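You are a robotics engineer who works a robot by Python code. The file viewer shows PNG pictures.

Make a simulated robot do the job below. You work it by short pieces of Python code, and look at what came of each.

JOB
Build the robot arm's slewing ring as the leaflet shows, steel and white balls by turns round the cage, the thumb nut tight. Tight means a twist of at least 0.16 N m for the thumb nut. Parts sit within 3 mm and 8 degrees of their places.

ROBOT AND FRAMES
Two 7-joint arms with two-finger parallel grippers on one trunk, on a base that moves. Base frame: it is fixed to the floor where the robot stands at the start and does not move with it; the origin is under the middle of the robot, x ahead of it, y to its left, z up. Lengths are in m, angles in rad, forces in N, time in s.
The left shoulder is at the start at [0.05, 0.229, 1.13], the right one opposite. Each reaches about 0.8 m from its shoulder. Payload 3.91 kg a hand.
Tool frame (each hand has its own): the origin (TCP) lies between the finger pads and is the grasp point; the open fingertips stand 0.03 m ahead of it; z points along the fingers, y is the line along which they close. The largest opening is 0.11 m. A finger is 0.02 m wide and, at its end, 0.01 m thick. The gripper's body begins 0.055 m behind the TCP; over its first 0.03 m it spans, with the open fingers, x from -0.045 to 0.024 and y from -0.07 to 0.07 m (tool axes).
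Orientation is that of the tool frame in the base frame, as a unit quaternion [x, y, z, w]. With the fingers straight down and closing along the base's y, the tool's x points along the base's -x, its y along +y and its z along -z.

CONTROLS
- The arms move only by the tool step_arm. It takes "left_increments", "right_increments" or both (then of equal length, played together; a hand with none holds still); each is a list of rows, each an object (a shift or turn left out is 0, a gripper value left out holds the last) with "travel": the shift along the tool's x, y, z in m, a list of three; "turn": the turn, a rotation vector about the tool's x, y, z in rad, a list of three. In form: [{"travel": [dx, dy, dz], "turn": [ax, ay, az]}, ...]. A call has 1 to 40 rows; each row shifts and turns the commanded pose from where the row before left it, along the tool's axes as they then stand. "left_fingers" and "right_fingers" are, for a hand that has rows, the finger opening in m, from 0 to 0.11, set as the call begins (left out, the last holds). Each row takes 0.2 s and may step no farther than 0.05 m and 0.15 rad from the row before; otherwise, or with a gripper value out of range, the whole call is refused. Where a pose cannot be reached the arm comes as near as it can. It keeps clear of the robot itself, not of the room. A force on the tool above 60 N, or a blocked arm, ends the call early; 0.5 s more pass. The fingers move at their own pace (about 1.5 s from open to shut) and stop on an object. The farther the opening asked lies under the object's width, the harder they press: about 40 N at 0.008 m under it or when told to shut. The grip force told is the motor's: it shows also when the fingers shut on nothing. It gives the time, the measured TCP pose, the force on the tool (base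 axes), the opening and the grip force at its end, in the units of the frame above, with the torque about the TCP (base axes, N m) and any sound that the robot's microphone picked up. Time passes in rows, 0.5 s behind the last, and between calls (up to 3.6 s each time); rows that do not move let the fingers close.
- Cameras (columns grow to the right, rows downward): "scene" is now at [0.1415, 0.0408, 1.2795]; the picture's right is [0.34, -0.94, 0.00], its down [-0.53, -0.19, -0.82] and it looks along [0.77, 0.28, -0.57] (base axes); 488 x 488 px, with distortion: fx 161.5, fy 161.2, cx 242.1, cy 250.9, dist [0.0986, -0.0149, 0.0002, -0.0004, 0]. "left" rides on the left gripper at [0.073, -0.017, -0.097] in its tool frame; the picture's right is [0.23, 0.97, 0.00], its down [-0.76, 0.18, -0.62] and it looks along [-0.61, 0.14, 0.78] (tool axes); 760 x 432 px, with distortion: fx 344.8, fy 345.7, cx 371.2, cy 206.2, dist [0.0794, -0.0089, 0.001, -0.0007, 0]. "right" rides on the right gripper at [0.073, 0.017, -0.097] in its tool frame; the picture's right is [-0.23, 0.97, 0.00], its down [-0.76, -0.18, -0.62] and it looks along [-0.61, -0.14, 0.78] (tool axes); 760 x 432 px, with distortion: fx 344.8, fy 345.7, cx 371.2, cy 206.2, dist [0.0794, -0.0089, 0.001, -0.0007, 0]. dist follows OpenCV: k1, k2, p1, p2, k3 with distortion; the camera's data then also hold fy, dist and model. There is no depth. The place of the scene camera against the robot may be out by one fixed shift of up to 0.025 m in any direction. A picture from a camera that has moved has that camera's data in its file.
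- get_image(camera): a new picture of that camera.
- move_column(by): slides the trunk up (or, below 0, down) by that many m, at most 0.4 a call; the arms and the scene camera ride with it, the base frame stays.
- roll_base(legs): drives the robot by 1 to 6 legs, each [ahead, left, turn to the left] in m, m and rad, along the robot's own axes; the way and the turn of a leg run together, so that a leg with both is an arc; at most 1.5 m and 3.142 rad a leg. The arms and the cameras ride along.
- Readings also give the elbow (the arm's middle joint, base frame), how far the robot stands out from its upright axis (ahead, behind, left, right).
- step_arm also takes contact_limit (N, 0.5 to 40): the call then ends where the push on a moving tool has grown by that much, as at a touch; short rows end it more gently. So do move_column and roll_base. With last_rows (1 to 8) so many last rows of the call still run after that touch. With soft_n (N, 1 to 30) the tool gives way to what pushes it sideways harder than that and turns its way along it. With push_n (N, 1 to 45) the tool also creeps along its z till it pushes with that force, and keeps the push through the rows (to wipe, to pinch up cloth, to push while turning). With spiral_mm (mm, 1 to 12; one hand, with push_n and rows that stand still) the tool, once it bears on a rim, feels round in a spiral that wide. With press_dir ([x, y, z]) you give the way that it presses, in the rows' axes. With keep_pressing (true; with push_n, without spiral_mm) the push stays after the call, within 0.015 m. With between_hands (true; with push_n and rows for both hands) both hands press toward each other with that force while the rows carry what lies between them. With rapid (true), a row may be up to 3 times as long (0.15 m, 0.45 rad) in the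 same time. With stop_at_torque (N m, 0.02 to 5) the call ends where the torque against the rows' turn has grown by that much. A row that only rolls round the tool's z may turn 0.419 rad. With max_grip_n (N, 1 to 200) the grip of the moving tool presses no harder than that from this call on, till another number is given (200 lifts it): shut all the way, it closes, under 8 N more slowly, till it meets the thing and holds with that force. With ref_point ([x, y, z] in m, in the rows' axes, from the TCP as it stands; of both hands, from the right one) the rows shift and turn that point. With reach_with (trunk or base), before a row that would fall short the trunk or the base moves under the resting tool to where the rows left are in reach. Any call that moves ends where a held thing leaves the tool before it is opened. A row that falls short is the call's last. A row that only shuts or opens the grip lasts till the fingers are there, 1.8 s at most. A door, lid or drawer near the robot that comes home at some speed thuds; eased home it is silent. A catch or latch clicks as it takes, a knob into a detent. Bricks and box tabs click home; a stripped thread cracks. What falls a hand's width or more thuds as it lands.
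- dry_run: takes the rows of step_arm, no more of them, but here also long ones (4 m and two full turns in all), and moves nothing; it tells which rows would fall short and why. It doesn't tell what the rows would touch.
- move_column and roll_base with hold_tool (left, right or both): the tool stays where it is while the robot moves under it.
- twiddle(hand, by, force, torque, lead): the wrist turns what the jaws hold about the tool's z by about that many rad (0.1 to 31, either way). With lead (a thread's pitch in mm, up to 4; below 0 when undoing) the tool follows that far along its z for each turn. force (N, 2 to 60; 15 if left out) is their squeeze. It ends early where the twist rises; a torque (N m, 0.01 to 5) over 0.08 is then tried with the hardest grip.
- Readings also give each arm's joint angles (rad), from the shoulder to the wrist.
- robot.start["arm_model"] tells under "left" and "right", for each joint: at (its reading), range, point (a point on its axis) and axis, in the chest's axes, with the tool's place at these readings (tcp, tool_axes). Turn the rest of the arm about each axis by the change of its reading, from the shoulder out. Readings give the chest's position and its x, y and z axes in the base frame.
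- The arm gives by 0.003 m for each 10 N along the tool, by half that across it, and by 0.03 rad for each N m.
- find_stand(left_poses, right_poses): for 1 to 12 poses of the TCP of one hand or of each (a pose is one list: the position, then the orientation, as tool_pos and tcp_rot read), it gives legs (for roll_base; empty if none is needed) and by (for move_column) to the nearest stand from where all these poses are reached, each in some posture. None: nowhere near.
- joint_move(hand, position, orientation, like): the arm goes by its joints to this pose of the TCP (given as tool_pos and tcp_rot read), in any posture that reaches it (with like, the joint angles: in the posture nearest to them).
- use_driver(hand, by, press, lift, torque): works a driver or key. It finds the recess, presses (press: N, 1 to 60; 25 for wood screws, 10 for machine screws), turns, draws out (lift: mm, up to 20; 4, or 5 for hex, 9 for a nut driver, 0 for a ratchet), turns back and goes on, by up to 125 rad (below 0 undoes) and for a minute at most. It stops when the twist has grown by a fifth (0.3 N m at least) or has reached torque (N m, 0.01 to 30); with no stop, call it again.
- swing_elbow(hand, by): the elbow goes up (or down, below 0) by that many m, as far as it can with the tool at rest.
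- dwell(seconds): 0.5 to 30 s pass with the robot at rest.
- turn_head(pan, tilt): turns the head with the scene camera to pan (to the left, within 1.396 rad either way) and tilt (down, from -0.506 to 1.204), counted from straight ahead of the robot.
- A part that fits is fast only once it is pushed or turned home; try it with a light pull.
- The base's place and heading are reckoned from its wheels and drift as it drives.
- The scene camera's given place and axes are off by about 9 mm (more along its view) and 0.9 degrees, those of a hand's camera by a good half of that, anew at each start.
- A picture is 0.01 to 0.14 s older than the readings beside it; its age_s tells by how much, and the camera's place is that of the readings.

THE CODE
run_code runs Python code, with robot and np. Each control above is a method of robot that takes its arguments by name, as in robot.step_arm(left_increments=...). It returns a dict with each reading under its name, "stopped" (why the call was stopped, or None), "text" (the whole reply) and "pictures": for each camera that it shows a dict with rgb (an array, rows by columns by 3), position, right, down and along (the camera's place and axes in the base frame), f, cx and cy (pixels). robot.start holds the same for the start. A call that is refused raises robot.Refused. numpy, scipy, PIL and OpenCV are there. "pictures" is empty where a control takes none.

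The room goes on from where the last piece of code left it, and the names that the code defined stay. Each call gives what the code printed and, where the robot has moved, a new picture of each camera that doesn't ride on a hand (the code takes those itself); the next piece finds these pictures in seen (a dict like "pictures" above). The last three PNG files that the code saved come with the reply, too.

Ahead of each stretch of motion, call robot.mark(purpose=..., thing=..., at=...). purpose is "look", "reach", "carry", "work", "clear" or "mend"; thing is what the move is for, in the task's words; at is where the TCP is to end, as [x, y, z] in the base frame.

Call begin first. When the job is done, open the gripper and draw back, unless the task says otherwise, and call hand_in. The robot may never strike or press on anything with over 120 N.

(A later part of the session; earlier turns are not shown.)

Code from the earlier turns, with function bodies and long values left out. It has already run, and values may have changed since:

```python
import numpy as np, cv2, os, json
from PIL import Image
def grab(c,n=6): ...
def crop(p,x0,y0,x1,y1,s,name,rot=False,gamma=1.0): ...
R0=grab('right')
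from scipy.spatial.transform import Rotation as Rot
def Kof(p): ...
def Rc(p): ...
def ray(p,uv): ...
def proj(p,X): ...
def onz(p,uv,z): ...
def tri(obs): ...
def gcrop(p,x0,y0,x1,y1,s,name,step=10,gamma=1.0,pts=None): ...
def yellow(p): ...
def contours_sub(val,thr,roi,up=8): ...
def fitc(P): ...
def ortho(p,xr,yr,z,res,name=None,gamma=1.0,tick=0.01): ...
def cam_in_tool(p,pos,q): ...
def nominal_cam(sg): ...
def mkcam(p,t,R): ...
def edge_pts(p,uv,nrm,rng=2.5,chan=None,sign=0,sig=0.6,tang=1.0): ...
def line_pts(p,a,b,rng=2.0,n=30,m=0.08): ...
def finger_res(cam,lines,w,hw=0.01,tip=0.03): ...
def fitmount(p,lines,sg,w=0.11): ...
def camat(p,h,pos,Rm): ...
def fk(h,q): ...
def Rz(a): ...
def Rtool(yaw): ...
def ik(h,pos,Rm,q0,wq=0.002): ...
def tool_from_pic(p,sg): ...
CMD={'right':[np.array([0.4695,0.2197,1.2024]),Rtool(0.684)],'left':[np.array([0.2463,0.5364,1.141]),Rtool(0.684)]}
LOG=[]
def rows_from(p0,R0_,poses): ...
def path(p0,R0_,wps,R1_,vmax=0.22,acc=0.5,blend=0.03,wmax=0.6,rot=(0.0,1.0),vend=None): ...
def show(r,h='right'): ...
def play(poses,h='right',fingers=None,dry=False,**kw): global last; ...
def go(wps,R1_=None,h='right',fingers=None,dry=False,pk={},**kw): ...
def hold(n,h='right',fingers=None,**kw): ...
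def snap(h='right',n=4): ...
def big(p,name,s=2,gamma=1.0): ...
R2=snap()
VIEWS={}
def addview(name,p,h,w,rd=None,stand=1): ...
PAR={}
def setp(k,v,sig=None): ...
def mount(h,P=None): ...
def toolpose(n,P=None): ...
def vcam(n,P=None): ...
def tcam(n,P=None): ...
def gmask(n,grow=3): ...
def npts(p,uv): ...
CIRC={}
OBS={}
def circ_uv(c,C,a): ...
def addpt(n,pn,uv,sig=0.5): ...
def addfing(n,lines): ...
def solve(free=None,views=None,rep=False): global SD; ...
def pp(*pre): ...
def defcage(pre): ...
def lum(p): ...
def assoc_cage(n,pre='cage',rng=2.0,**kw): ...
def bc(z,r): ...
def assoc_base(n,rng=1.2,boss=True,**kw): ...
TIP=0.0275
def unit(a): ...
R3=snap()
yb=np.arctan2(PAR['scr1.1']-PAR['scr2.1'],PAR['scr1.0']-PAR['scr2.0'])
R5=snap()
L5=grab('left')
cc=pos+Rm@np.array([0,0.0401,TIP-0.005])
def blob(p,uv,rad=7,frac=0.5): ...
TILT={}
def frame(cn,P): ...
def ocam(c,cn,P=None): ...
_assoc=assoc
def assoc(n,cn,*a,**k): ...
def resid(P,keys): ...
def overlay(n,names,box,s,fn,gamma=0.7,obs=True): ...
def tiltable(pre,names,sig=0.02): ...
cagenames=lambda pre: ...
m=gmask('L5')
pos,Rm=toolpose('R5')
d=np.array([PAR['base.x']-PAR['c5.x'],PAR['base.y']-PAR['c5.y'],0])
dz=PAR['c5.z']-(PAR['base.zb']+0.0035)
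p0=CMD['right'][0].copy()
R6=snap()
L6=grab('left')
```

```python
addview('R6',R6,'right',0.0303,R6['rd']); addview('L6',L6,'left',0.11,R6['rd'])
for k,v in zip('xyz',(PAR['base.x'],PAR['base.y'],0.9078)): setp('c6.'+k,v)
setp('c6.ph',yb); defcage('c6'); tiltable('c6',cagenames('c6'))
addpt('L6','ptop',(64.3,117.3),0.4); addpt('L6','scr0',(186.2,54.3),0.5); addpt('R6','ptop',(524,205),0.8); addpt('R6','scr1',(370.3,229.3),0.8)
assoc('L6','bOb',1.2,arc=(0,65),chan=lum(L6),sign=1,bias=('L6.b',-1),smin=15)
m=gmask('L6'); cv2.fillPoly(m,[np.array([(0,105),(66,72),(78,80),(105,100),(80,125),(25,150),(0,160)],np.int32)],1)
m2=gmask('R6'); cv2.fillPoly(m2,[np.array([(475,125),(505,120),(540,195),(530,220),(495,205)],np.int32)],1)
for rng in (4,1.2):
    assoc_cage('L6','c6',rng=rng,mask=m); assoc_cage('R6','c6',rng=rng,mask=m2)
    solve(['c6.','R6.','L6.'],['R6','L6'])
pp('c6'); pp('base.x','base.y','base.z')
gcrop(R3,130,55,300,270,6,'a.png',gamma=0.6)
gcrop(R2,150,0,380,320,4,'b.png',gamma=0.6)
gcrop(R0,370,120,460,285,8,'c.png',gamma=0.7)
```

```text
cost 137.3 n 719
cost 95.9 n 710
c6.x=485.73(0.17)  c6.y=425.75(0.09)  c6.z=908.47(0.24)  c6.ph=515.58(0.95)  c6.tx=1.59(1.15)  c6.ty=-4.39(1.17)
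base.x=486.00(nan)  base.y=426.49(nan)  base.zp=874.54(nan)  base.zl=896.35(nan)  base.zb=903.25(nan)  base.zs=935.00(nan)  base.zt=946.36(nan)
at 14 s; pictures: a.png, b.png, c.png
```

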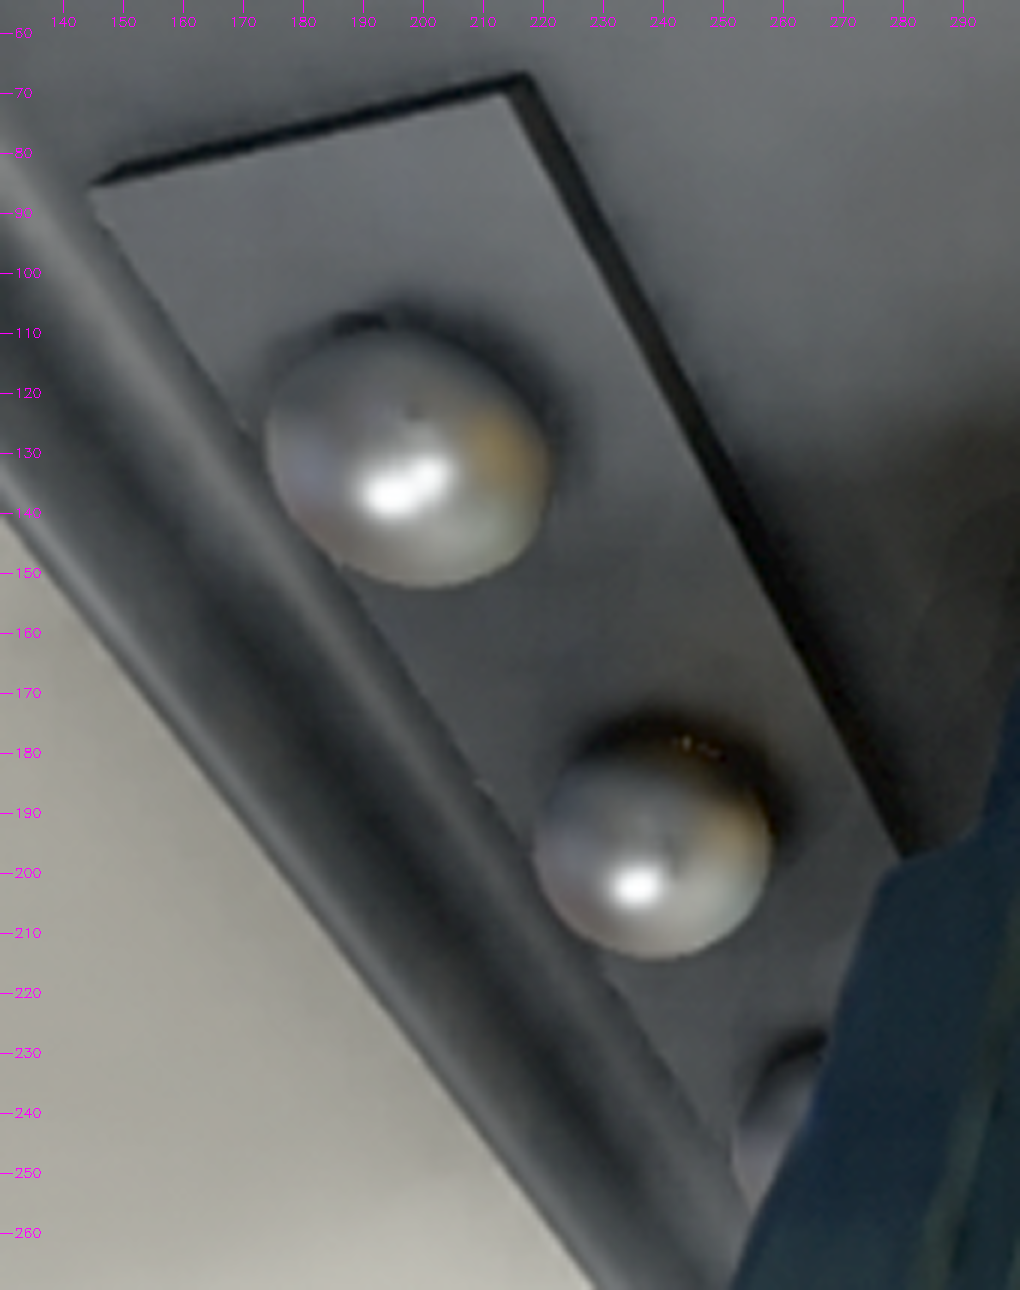

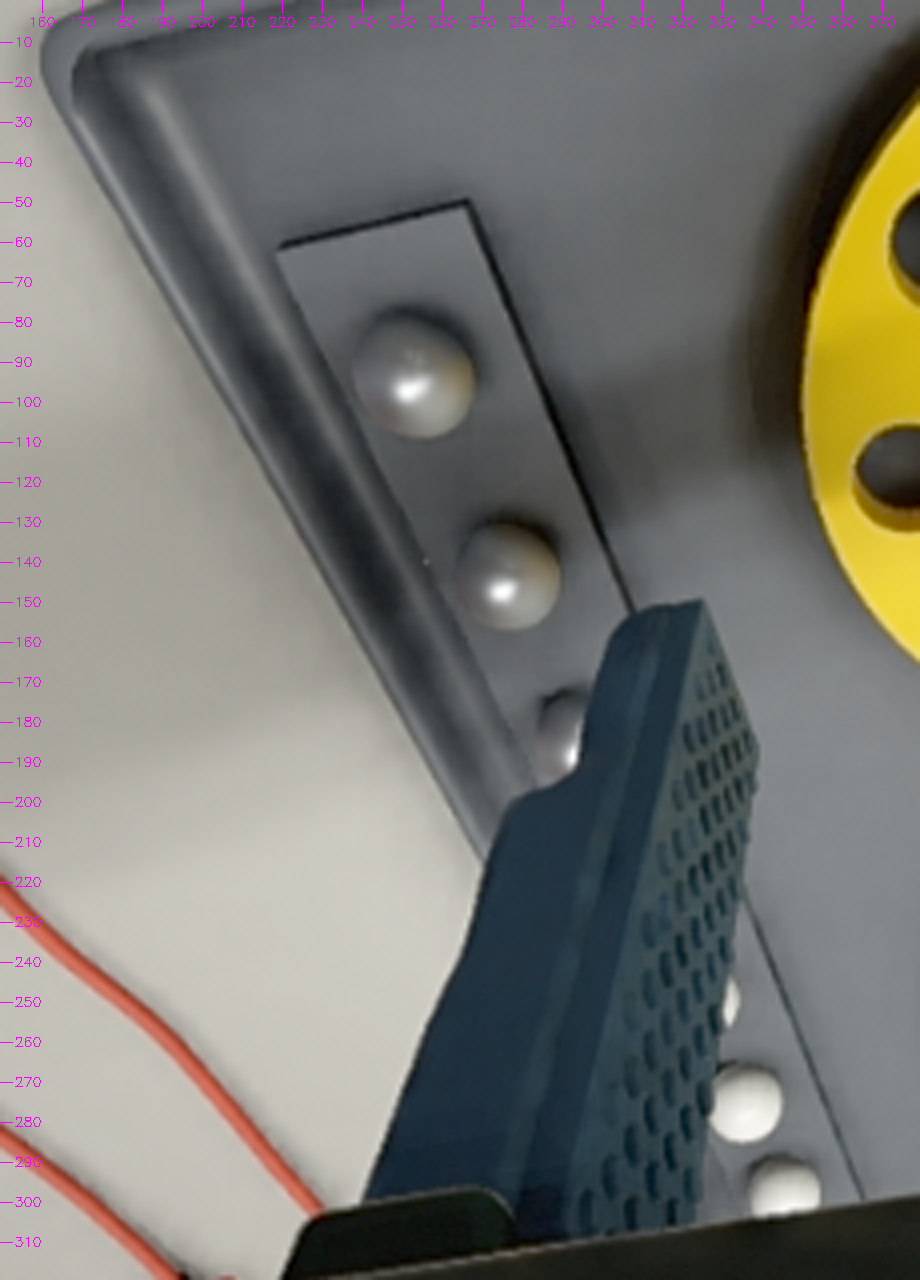

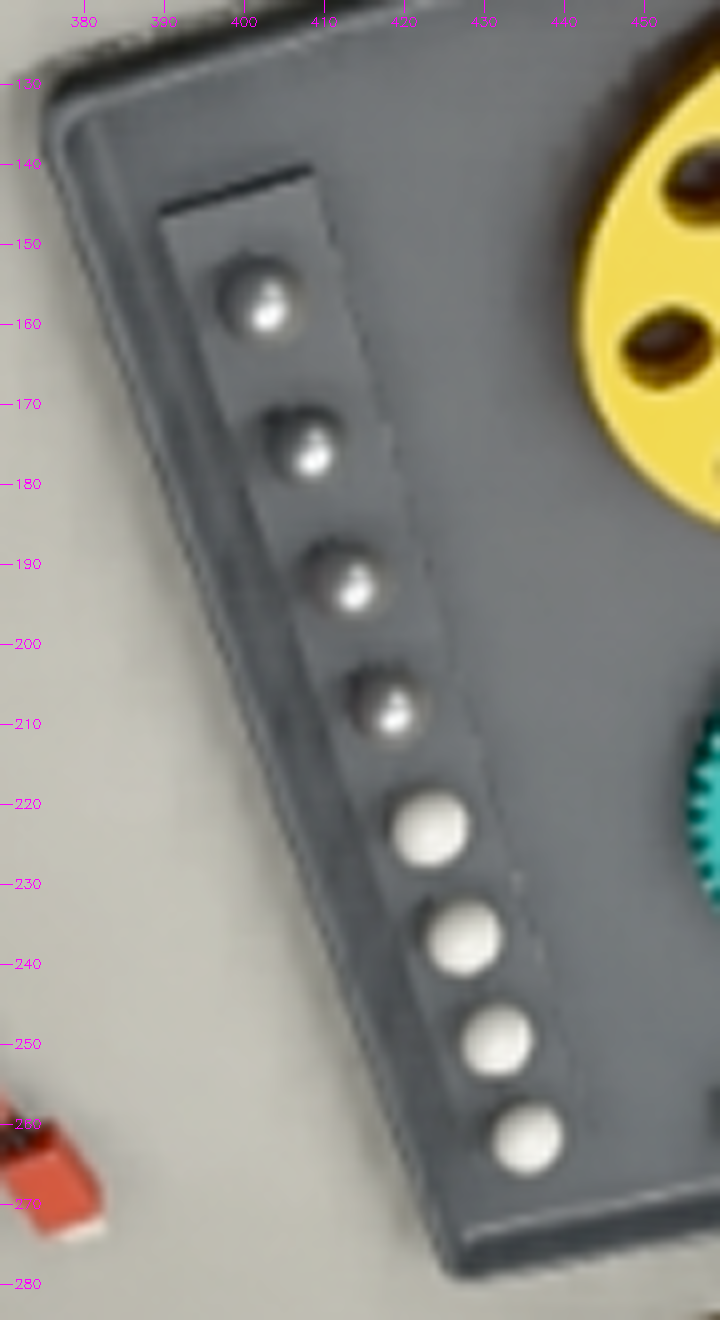

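```python
def sph_uv(c,C,a,dr=0):
    v=np.array(C[:3])-c['position']; D=np.linalg.norm(v); v/=D
    e1=np.cross(v,[0,0,1.]); e1/=np.linalg.norm(e1); e2=np.cross(e1,v)  # e2 = upper side
    al=np.arcsin((C[3]+dr)/D)
    return proj(c,c['position']+np.cos(al)*v+np.sin(al)*(np.outer(np.cos(a),e2)+np.outer(np.sin(a),e1)))
def assoc_s(n,cn,rng=2.0,half=180,smin=3,mask=None,sign=-1,sig=0.4):
    c=vcam(n); C=CIRC[cn](PAR); p=VIEWS[n]['p']
    a=np.linspace(-np.radians(half),np.radians(half),36,endpoint=False)
    uv=sph_uv(c,C,a); nr=sph_uv(c,C,a,1e-4)-uv; nr/=np.linalg.norm(nr,axis=1,keepdims=True)
    m=gmask(n,2) if mask is None else mask; ok=(uv[:,0]>3)&(uv[:,0]<755)&(uv[:,1]>3)&(uv[:,1]<427)
    ok[ok]=m[np.round(uv[ok,1]).astype(int),np.round(uv[ok,0]).astype(int)]==0
    OBS.pop((n,cn),None)
    if ok.sum()<4: return 0
    q,s=edge_pts(p,uv[ok],nr[ok],rng,lum(p),sign,tang=0.5); k=s>smin
    if k.sum()<4: return 0
    OBS[(n,cn)]=dict(t='s',v=n,c=cn,uv=q[k],d=npts(p,q[k]),sig=sig); return int(k.sum())
def overlay_s(n,names,box,s,fn,gamma=0.7):
    c=vcam(n); x0,y0,x1,y1=box; im=VIEWS[n]['p']['rgb'][y0:y1,x0:x1]; im=(255*(im/255.)**gamma).astype(np.uint8)
    im=cv2.resize(im,None,fx=s,fy=s,interpolation=cv2.INTER_CUBIC)
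    f=lambda u:(int(round((u[0]-x0+0.5)*s-0.5)),int(round((u[1]-y0+0.5)*s-0.5)))
    for cn in names:
        for u in sph_uv(c,CIRC[cn](PAR),np.linspace(0,2*np.pi,40,endpoint=False)):
            if np.abs(u).max()<3000: cv2.circle(im,f(u),1,(255,0,255),-1)
        if (n,cn) in OBS:
            for u in OBS[(n,cn)]['uv']: cv2.circle(im,f(u),1,(0,255,0),-1)
    Image.fromarray(im).save(fn)
b0=tri([(vcam('R3'),(197.5,130.5)),(vcam('R2'),(253,93.5)),(vcam('R0'),(402.8,157.2))]); b6=tri([(vcam('R2'),(335.5,275.5)),(vcam('R0'),(431.5,249.5))]); print(b0,b6)
print('rack corner',tri([(vcam('R3'),(213.5,70.3)),(vcam('R2'),(265.5,52))]),tri([(vcam('R3'),(217.7,66.7)),(vcam('R2'),(266.8,49.3))]),tri([(vcam('R3'),(144.5,85.7)),(vcam('R2'),(218.7,62.2))]))
dd=(b6[0]-b0[0])/6
for k,v in dict(x=b0[0][0],y=b0[0][1],z=b0[0][2],dx=dd[0],dy=dd[1],r=0.008).items(): setp('row.'+k,v)
for i in range(8): CIRC[f'ball{i}']=lambda P,i=i:(P['row.x']+i*P['row.dx'],P['row.y']+i*P['row.dy'],P['row.z'],P['row.r'])
for rng in (2.0,1.0):
    for n,ids in (('R3',[0,1]),('R2',[0,1,6,7]),('R0',[4,5,6,7]),('L0',[5])):
        for i in ids: assoc_s(n,f'ball{i}',rng,half=110)
    solve(['row.'],['R3','R2','R0','L0'])
pp('row')
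overlay_s('R2',[f'ball{i}' for i in range(8)],(200,40,380,320),4,'a.png')
_=ortho(vcam('R2'),(0.5,0.66),(-0.23,-0.12),0.880,0.00015,'b.png',gamma=0.6)
_=ortho(vcam('R3'),(0.5,0.66),(-0.23,-0.12),0.880,0.00015,'c.png',gamma=0.6)
```

```text
(array([ 0.5585, -0.1768,  0.879 ]), [0.1, 0.1, 0.1]) (array([ 0.7308, -0.163 ,  0.882 ]), [11.2, 11.2])
rack corner (array([ 0.5408, -0.1653,  0.8705]), [0.1, 0.1]) (array([ 0.541 , -0.1659,  0.8649]), [0.0, 0.0]) (array([ 0.5425, -0.1917,  0.8716]), [0.0, 0.0])
cost 273.3 n 2101
cost 202.0 n 2085
row.x=559.35(0.16)  row.y=-177.35(0.21)  row.z=877.90(0.39)  row.dx=28.35(0.07)  row.dy=2.16(0.04)  row.r=7.84(0.05)
at 14 s; pictures: a.png, b.png, c.png
```

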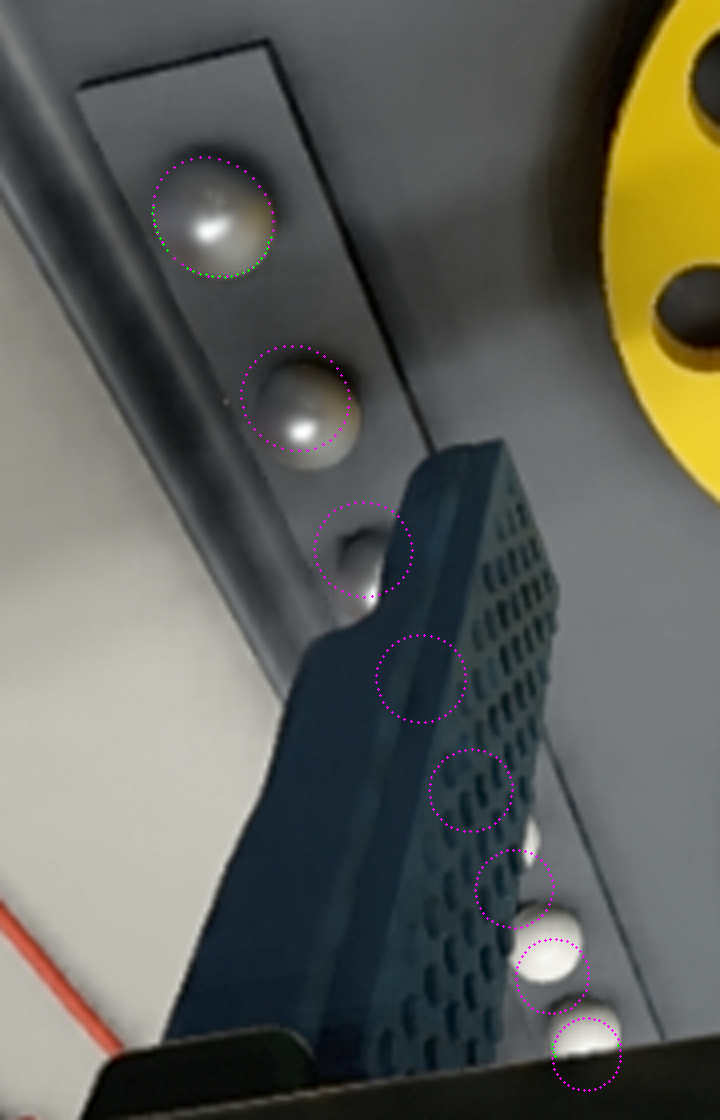

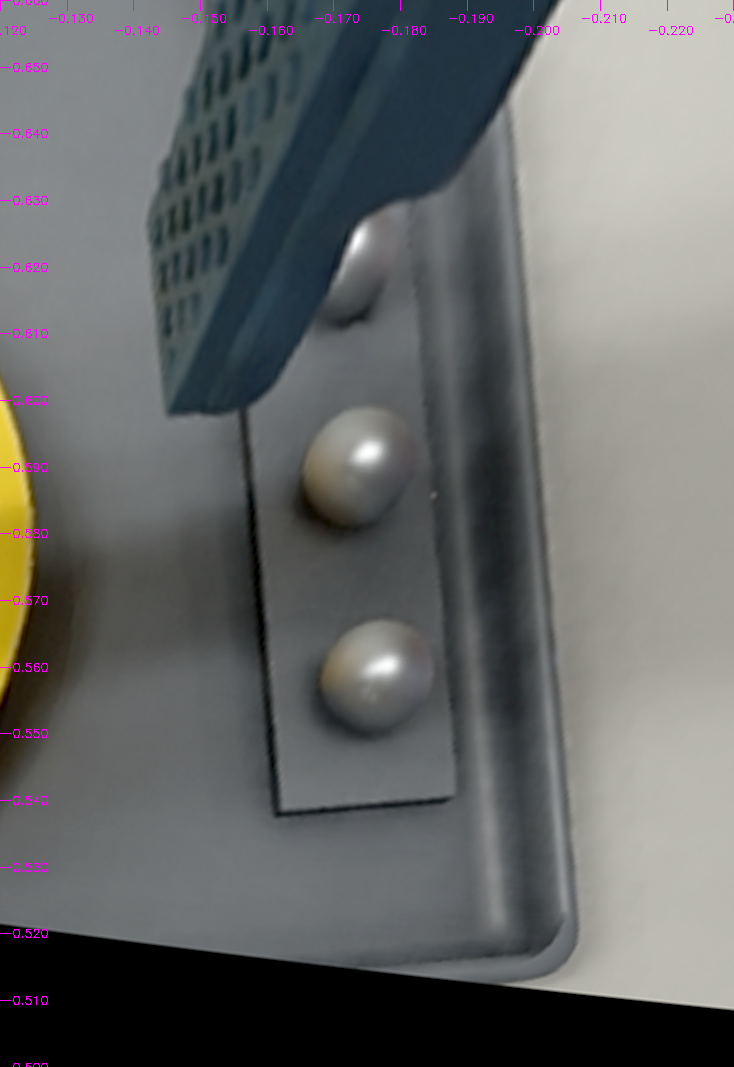

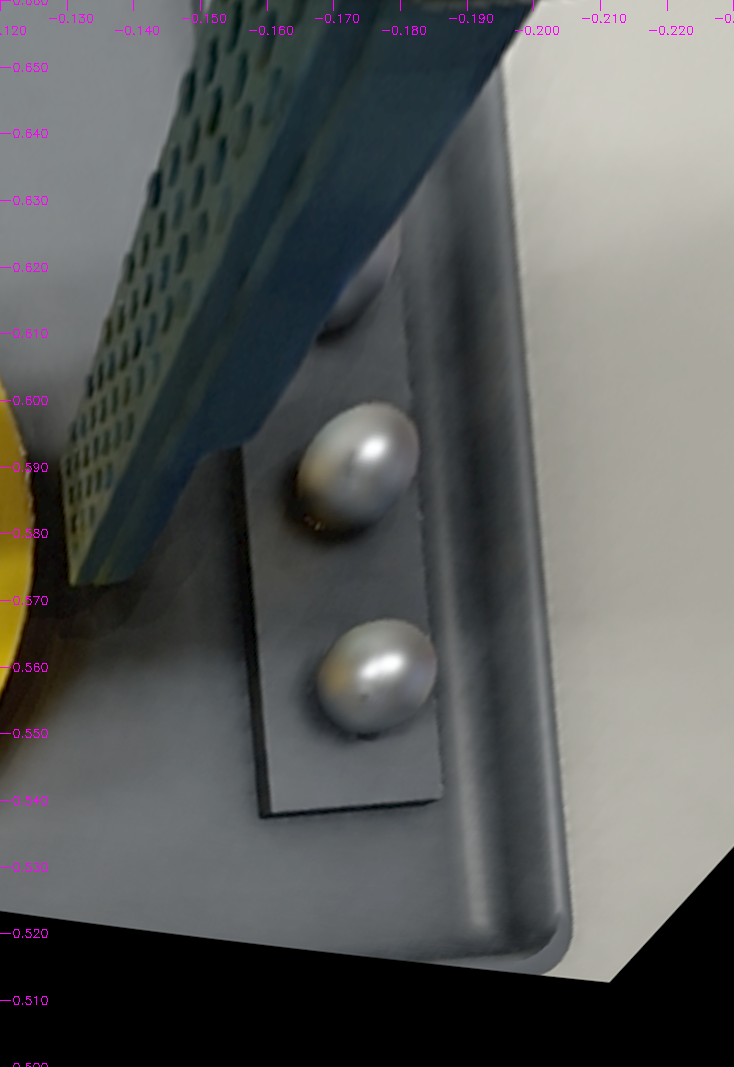

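```python
for k in [k for k in OBS if k[1].startswith('ball')]: OBS.pop(k)
b5=tri([(vcam('R2'),(335.5,275.5)),(vcam('R0'),(427.4,236.7))]); print(b5)
dd=(b5[0]-b0[0])/5
for k,v in dict(x=b0[0][0],y=b0[0][1],z=b0[0][2],dx=dd[0],dy=dd[1],r=0.008).items(): setp('row.'+k,v)
for rng in (2.0,1.0):
    for n,ids in (('R3',[0,1]),('R2',[0,1,5,6]),('R0',[4,5,6,7]),('L0',[5])):
        for i in ids: assoc_s(n,f'ball{i}',rng,half=110)
    solve(['row.'],['R3','R2','R0','L0'])
solve()
pp('row'); pp('base'); pp('c6'); pp('right','rec')
overlay_s('R2',[f'ball{i}' for i in range(8)],(200,40,380,320),4,'a.png')
overlay_s('R0',[f'ball{i}' for i in range(8)],(370,120,460,285),7,'b.png')
for i,(h,p,R,rd) in enumerate(LOG): print(i,p,np.array(rd['right_tool_pos'])-p)
for n in ('R2','R3','R5','R6'):
    pos,Rm=toolpose(n); c=VIEWS[n]['p']['cmd']; print(n,(pos-c[0])*1000,Rot.from_matrix(Rm@c[1].T).as_rotvec()*1000)
```

```text
(array([ 0.7176, -0.1636,  0.8793]), [0.3, 0.3])
cost 263.8 n 2295
cost 236.2 n 2286
cost 547.9 n 4382
row.x=559.17(0.43)  row.y=-177.06(0.44)  row.z=878.55(0.56)  row.dx=31.75(0.07)  row.dy=2.70(0.04)  row.r=7.72(0.04)
base.x=486.03(0.33)  base.y=426.55(0.29)  base.zp=874.45(0.45)  base.zl=896.29(0.44)  base.ro=57.81(0.07)  base.rgo=50.38(0.12)  base.rgi=33.25(0.09)  base.gd=3.87(0.12)  base.rb=25.75(0.07)  base.zb=903.18(0.68)  base.rbt=23.35(0.31)  base.zs=935.00(2.00)  base.rs=6.00(1.00)  base.zt=946.20(0.42)  base.rt=3.00(1.00)
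c6.x=485.77(0.34)  c6.y=425.80(0.30)  c6.z=908.37(0.43)  c6.ph=515.62(1.13)  c6.tx=1.64(1.25)  c6.ty=-4.36(1.32)
right.m0=-0.42(0.11)  right.m1=-4.67(0.09)  right.m2=1.86(0.19)  right.m3=8.88(0.51)  right.m4=-4.97(0.76)  right.m5=5.28(0.68)  rec=0.57(0.06)
0 [ 0.568 -0.108  0.975] [ 0.0008  0.0018 -0.0007]
1 [ 0.5812 -0.1099  0.9058] [-0.0001  0.0016 -0.0005]
2 [ 0.5812 -0.1099  0.9058] [ 0.0004  0.0015 -0.0009]
3 [0.5069 0.3921 0.9535] [-0.0008  0.0021  0.0018]
4 [0.5051 0.3901 0.9296] [0.0002 0.0007 0.0024]
R2 [ 0.532   1.8323 -0.1949] [ 6.9708 -0.5864  3.5735]
R3 [-0.2762  1.8658 -0.2663] [ 3.5025  0.1379 -0.4816]
R5 [0.2353 1.1181 0.9558] [ 1.7255 -2.0192 -2.51  ]
R6 [0.008  0.3932 2.6232] [ 2.2926 -1.571  -2.4174]
at 14 s; pictures: a.png, b.png
```

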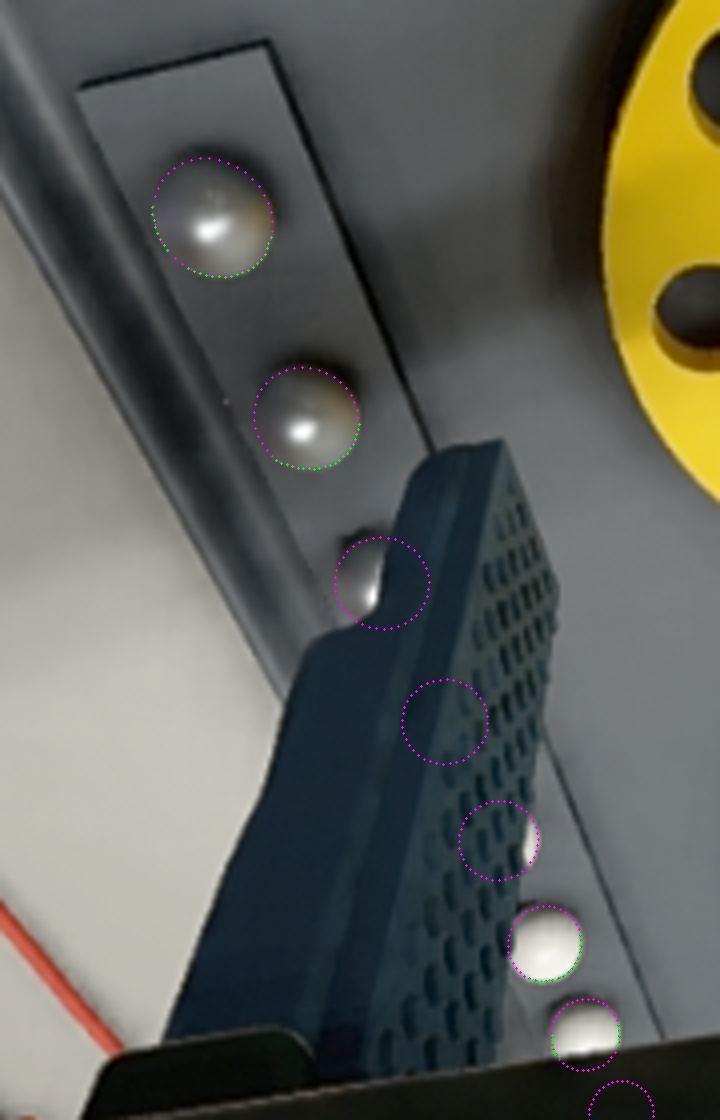

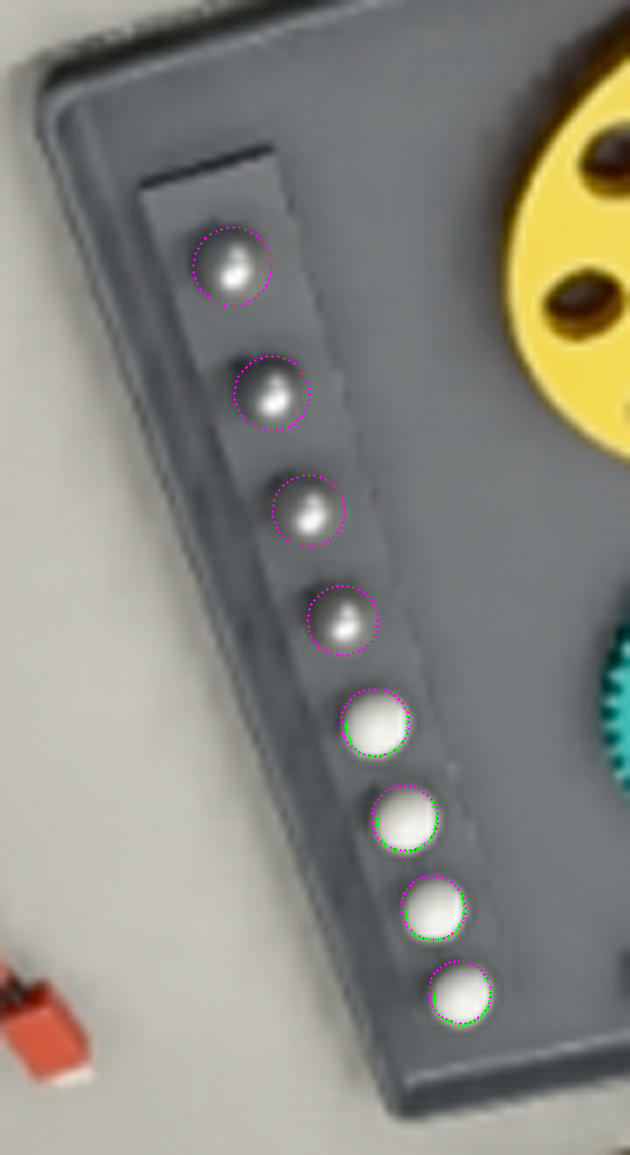

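```python
robot.mark(purpose='clear',thing='cage',at=CMD['right'][0].round(4).tolist())
r=hold(1,fingers=0.0355)
R7=snap(); L7=grab('left'); big(R7,'a.png',gamma=0.6); gcrop(L7,0,0,260,200,5,'b.png',gamma=0.7)
```

```text
t 14.5 stop None pos [0.5053 0.3909 0.9321] d(mm) [0.2 0.8 2.5] drot [ 0.001 -0.002 -0.002] F [0.9, -0.6, -0.4] T [0.02, -0.04, 0.01] w 0.0352 gf 0.3
   q [1.651, 0.326, -1.71, 1.386, -1.477, 1.471, -1.923] elbow [0.5351, 0.092, 1.1485] chest z 1.1285
   >> right joints allow a turn about the tool's z of: [4.887, -1.047]
at 15 s; pictures: scene, a.png, b.png
```

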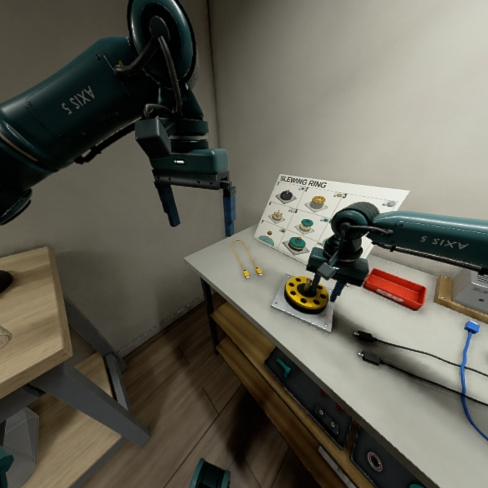

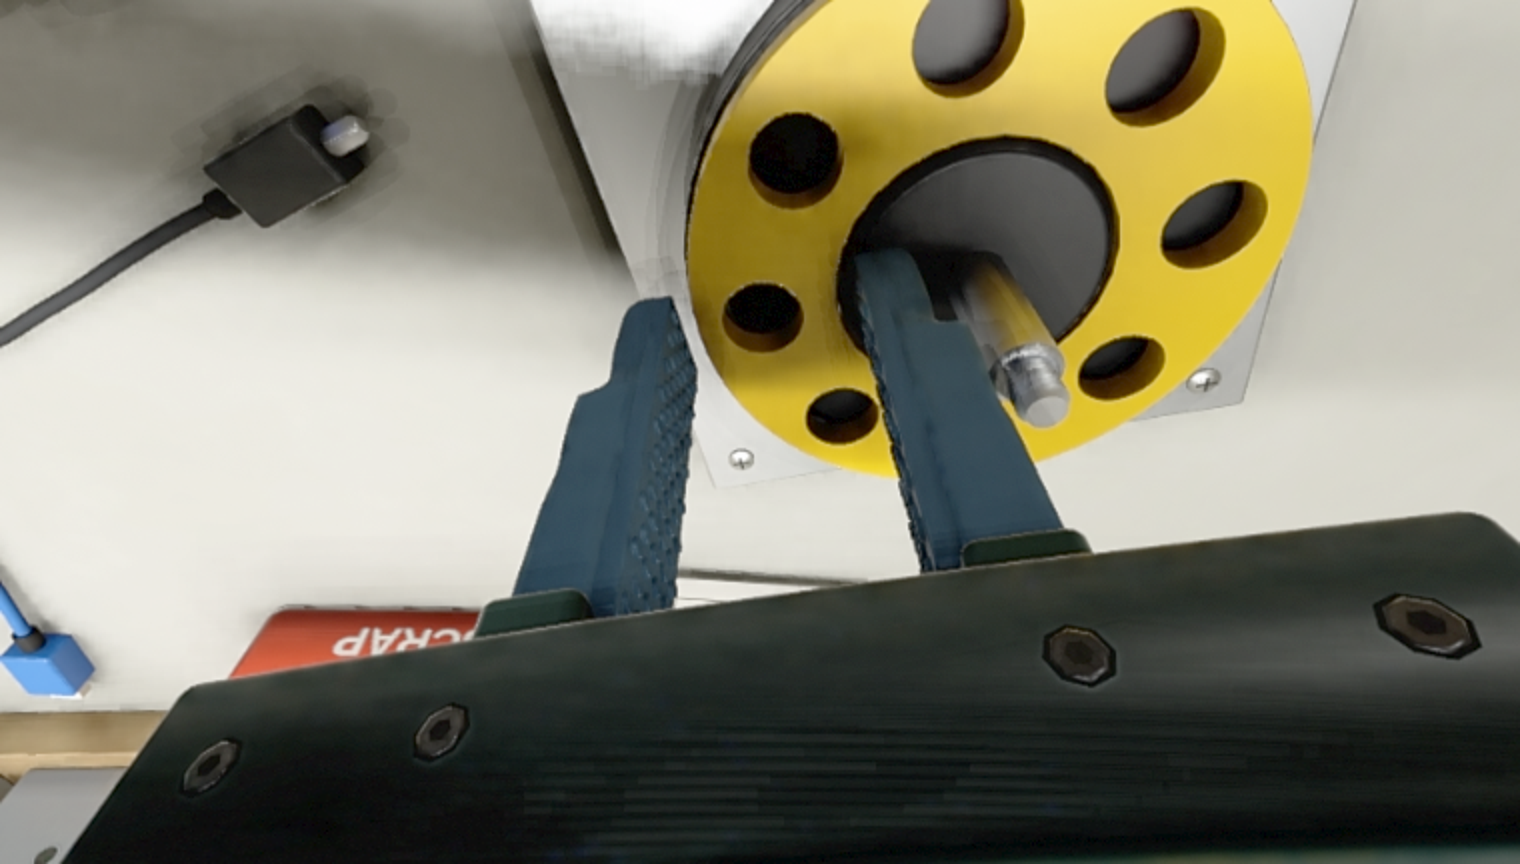

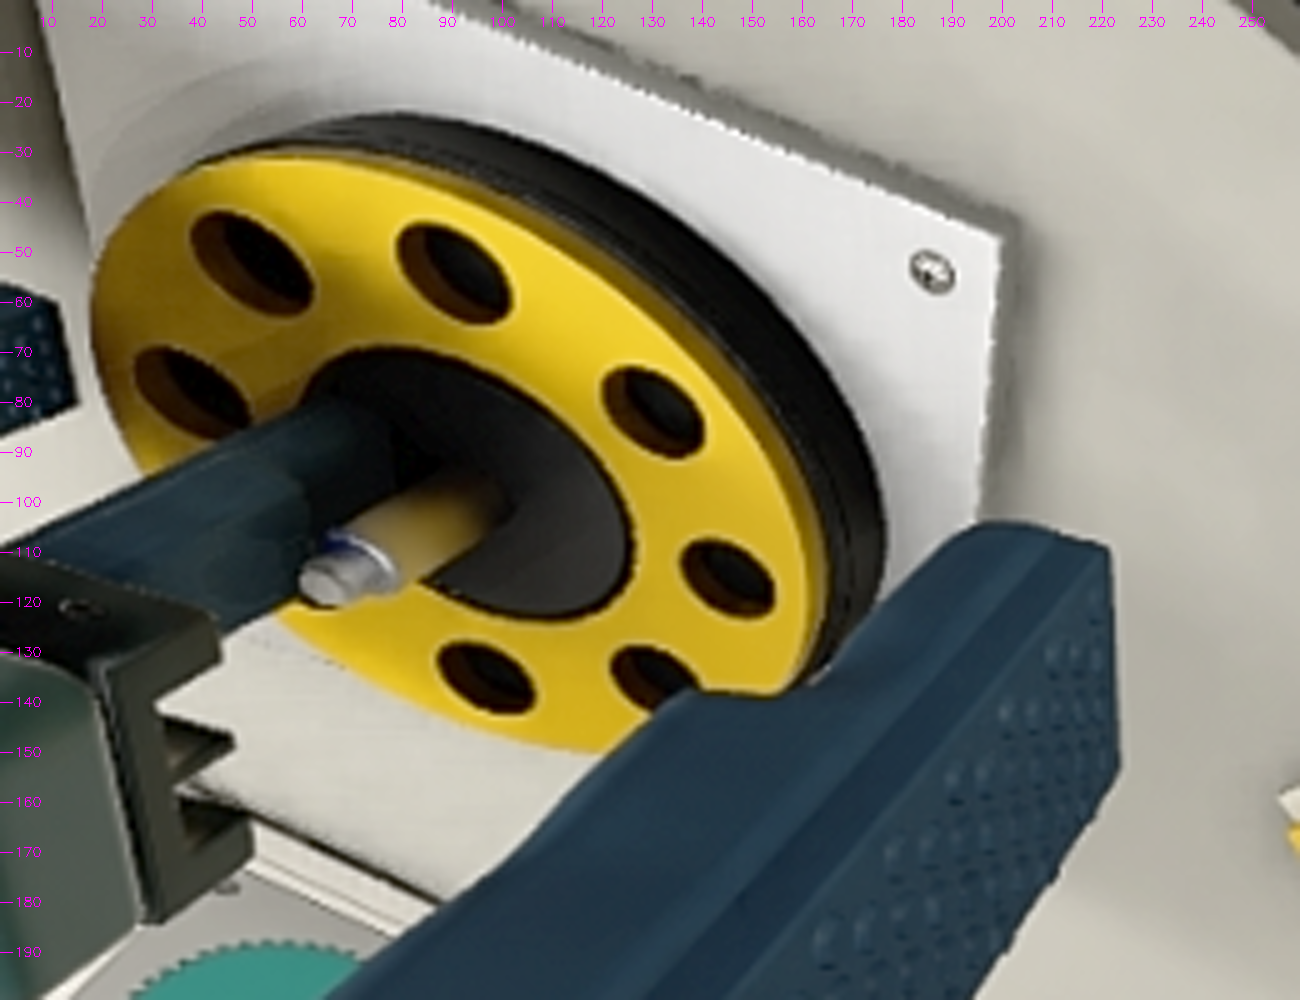

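```python
addview('R7',R7,'right',0.0352,R7['rd']); addview('L7',L7,'left',0.11,R7['rd'])
for k,v in zip('xyz',(PAR['c6.x'],PAR['c6.y'],0.904)): setp('c7.'+k,v)
setp('c7.ph',yb); defcage('c7'); tiltable('c7',cagenames('c7'))
addpt('L7','ptop',(64.3,117.2),0.4); addpt('L7','scr0',(186,54.2),0.5); addpt('R7','ptop',(523.7,204.7),0.8); addpt('R7','scr1',(370.3,229.3),0.8)
assoc('L7','bOb',1.2,arc=(0,65),chan=lum(L7),sign=1,bias=('L7.b',-1),smin=15)
m=gmask('L7'); cv2.fillPoly(m,[np.array([(0,107),(66,75),(78,80),(105,100),(80,125),(25,150),(0,160)],np.int32)],1)
m2=gmask('R7'); cv2.fillPoly(m2,[np.array([(475,125),(505,120),(540,195),(530,220),(495,205)],np.int32)],1)
for rng in (3,1.2):
    assoc_cage('L7','c7',rng=rng,mask=m); assoc_cage('R7','c7',rng=rng,mask=m2)
    solve(['c7.','R7.','L7.'],['R7','L7'])
pp('c7')
def ballpos(i): return np.array(CIRC[f'ball{i}'](PAR)[:3])
def holepos(i,pre='c7'): return np.array(CIRC[pre+f'H{i}'](PAR)[:3])
chest=np.array([0.0665,0.1105,1.1305]); HD=0.685
q=np.array([1.78,1.941,-1.84,2.089,-1.669,1.543,-2.381])
for i in range(8):
    q,e=ik('right',Rz(-HD)@(ballpos(i)+[0,0,0.0245]-chest),Rtool(np.radians(0)-HD),q); print(i,q.round(2),round(e,4))
```

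```text
cost 157.7 n 729
cost 105.3 n 727
c7.x=486.25(0.17)  c7.y=425.72(0.09)  c7.z=904.03(0.24)  c7.ph=512.66(0.95)  c7.tx=0.32(1.17)  c7.ty=-1.59(1.18)
0 [ 1.75  2.15 -1.79  2.09 -1.69  1.56 -2.51] 0.0
1 [ 1.77  2.05 -1.81  1.97 -1.68  1.55 -2.52] 0.0
2 [ 1.77  1.95 -1.82  1.85 -1.66  1.53 -2.55] 0.0
3 [ 1.78  1.86 -1.84  1.72 -1.64  1.52 -2.58] 0.0
4 [ 1.78  1.76 -1.86  1.58 -1.61  1.49 -2.62] 0.0
5 [ 1.77  1.66 -1.87  1.43 -1.57  1.47 -2.68] 0.0
6 [ 1.76  1.55 -1.89  1.26 -1.53  1.45 -2.75] 0.0
7 [ 1.72  1.42 -1.89  1.06 -1.46  1.43 -2.83] 0.0
at 15 s; pictures: none, as the robot has not moved
```

```python
DEP=0.003
def gball(i): return ballpos(i)+[0,0,TIP-DEP]
OFFT=np.array([0.0,0.0018,-0.0003])
p0=CMD['right'][0].copy(); g=gball(0)
robot.mark(purpose='reach',thing='steel ball',at=g.round(4).tolist())
gc=g-OFFT
r=go([np.r_[p0[:2],0.995],gc+[0,0,0.075],gc+[0,0,0.035]],Rtool(0),pk=dict(vmax=0.24,acc=0.4,blend=[0.035,0.03],rot=(0.1,0.9)))
R8=snap(); L8=grab('left'); big(R8,'a.png',gamma=0.6); gcrop(L8,0,0,260,200,4,'b.png',gamma=0.7)
```

```text
t 18.3 stop None pos [ 0.5593 -0.1785  0.9375] d(mm) [ 0.1  0.4 -0.9] drot [-0.     0.004  0.006] F [-0.6, -0.1, 0.0] T [0.01, 0.0, 0.01] w 0.0352 gf 0.1
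   q [1.686, 2.145, -1.63, 2.091, -1.604, 1.637, -2.515] elbow [0.307, -0.3373, 1.1079] chest z 1.1284
   >> right joints allow a turn about the tool's z of: [5.411, -0.349]
at 18 s; pictures: scene, a.png, b.png
```

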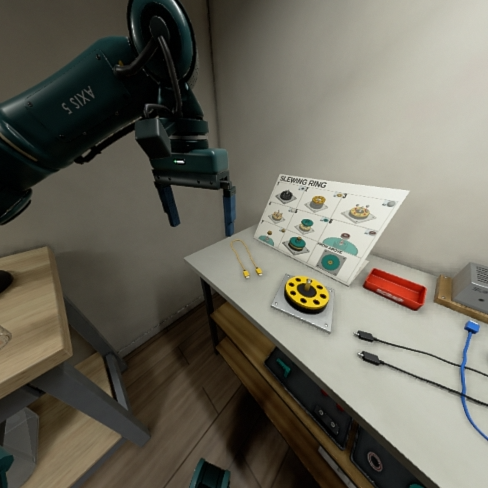

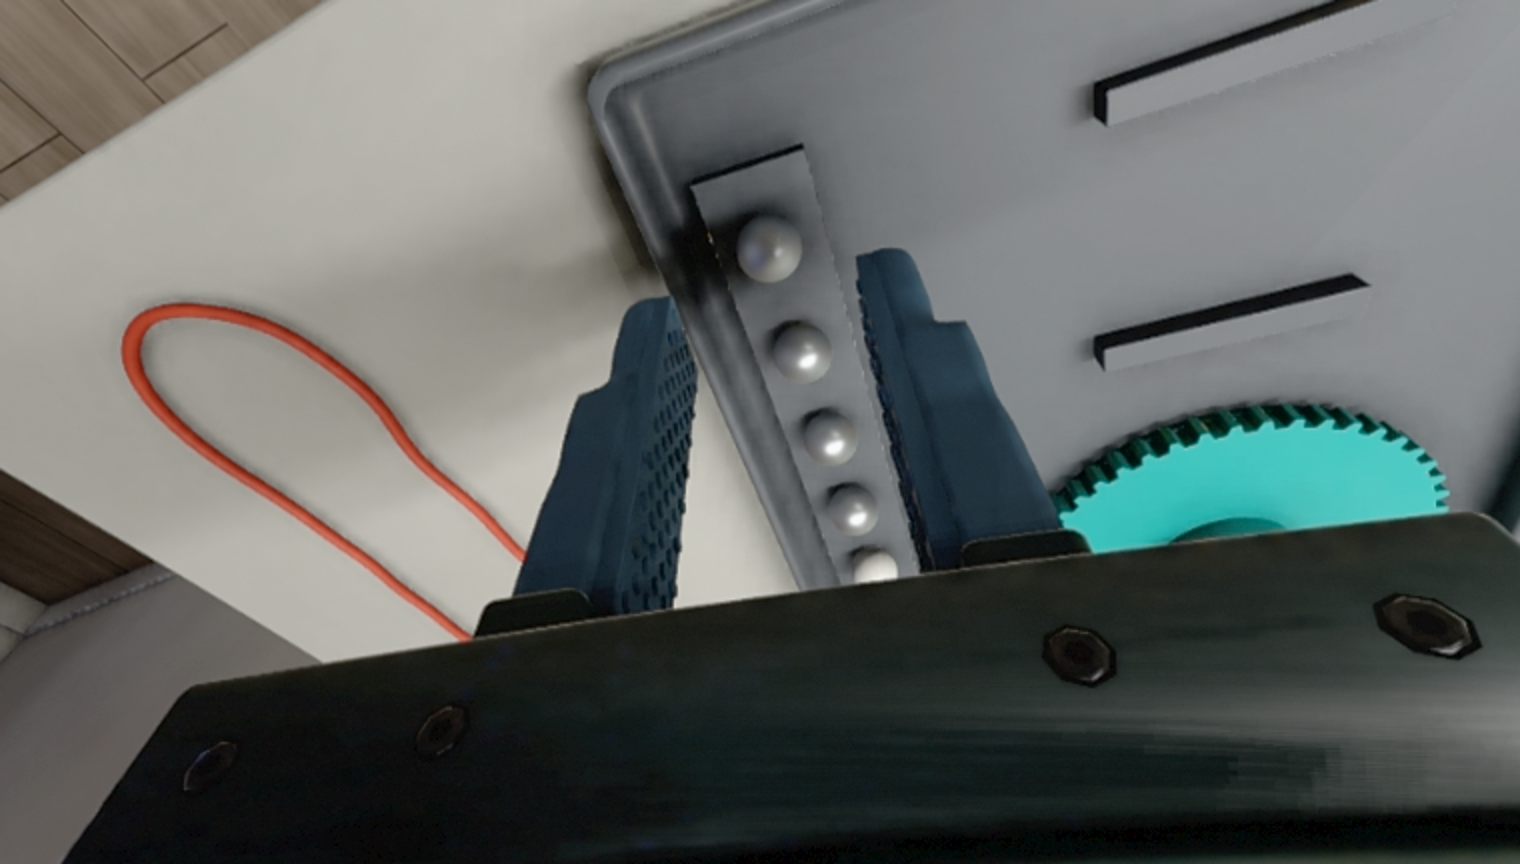

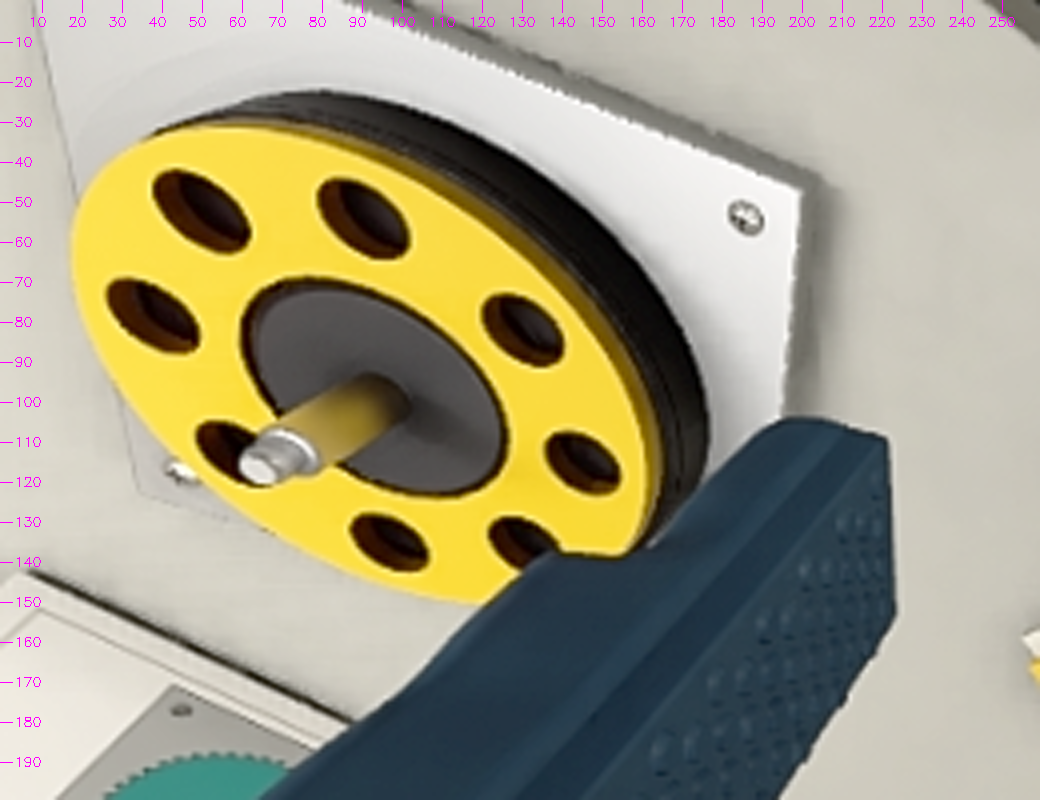

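```python
def locate_balls(n,p,ids,w):
    addview(n,p,'right',w,p['rd'])
    for rng in (4,1.5):
        for i in ids: assoc_s(n,f'ball{i}',rng,half=115,smin=2)
        solve([n+'.'],[n])
    pos,Rm=toolpose(n); c=p['cmd']; print(n,'tool-cmd mm',((pos-c[0])*1000).round(2),'mrad',(Rot.from_matrix(Rm@c[1].T).as_rotvec()*1000).round(1))
    return pos,Rm
pos,Rm=locate_balls('R8',R8,[0,1,2,3,4],0.0352)
overlay_s('R8',[f'ball{i}' for i in range(5)],(330,90,480,300),5,'a.png')
e=pos-CMD['right'][0]
gc=gball(0)-e
r=go([gc],fingers=0.0235,pk=dict(vmax=0.06,acc=0.15))
R9=snap()
pos,Rm=locate_balls('R9',R9,[0,1,2],0.0235)
print('ball in tool',Rm.T@(ballpos(0)-pos))
overlay_s('R9',[f'ball{i}' for i in range(3)],(300,90,500,300),5,'b.png')
```

```text
cost 103.8 n 116
cost 69.8 n 129
R8 tool-cmd mm [-0.81  1.54 -0.01] mrad [2.8 2.2 2.8]
t 19.8 stop None pos [ 0.5607 -0.1792  0.9029] d(mm) [ 0.7 -0.6 -0.2] drot [-0.     0.004  0.006] F [0.0, -0.1, -0.2] T [0.0, 0.03, 0.02] w 0.0231 gf 0.1
   q [1.723, 2.143, -1.794, 2.075, -1.686, 1.529, -2.519] elbow [0.3027, -0.3369, 1.1097] chest z 1.137
   >> right joints allow a turn about the tool's z of: [5.585, -0.349]
cost 80.7 n 62
cost 51.5 n 82
R9 tool-cmd mm [0.41 1.65 0.18] mrad [ 1.3 -0.5  3.8]
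ball in tool [ 0.0012 -0.0001  0.0247]
at 20 s; pictures: scene, a.png, b.png
```

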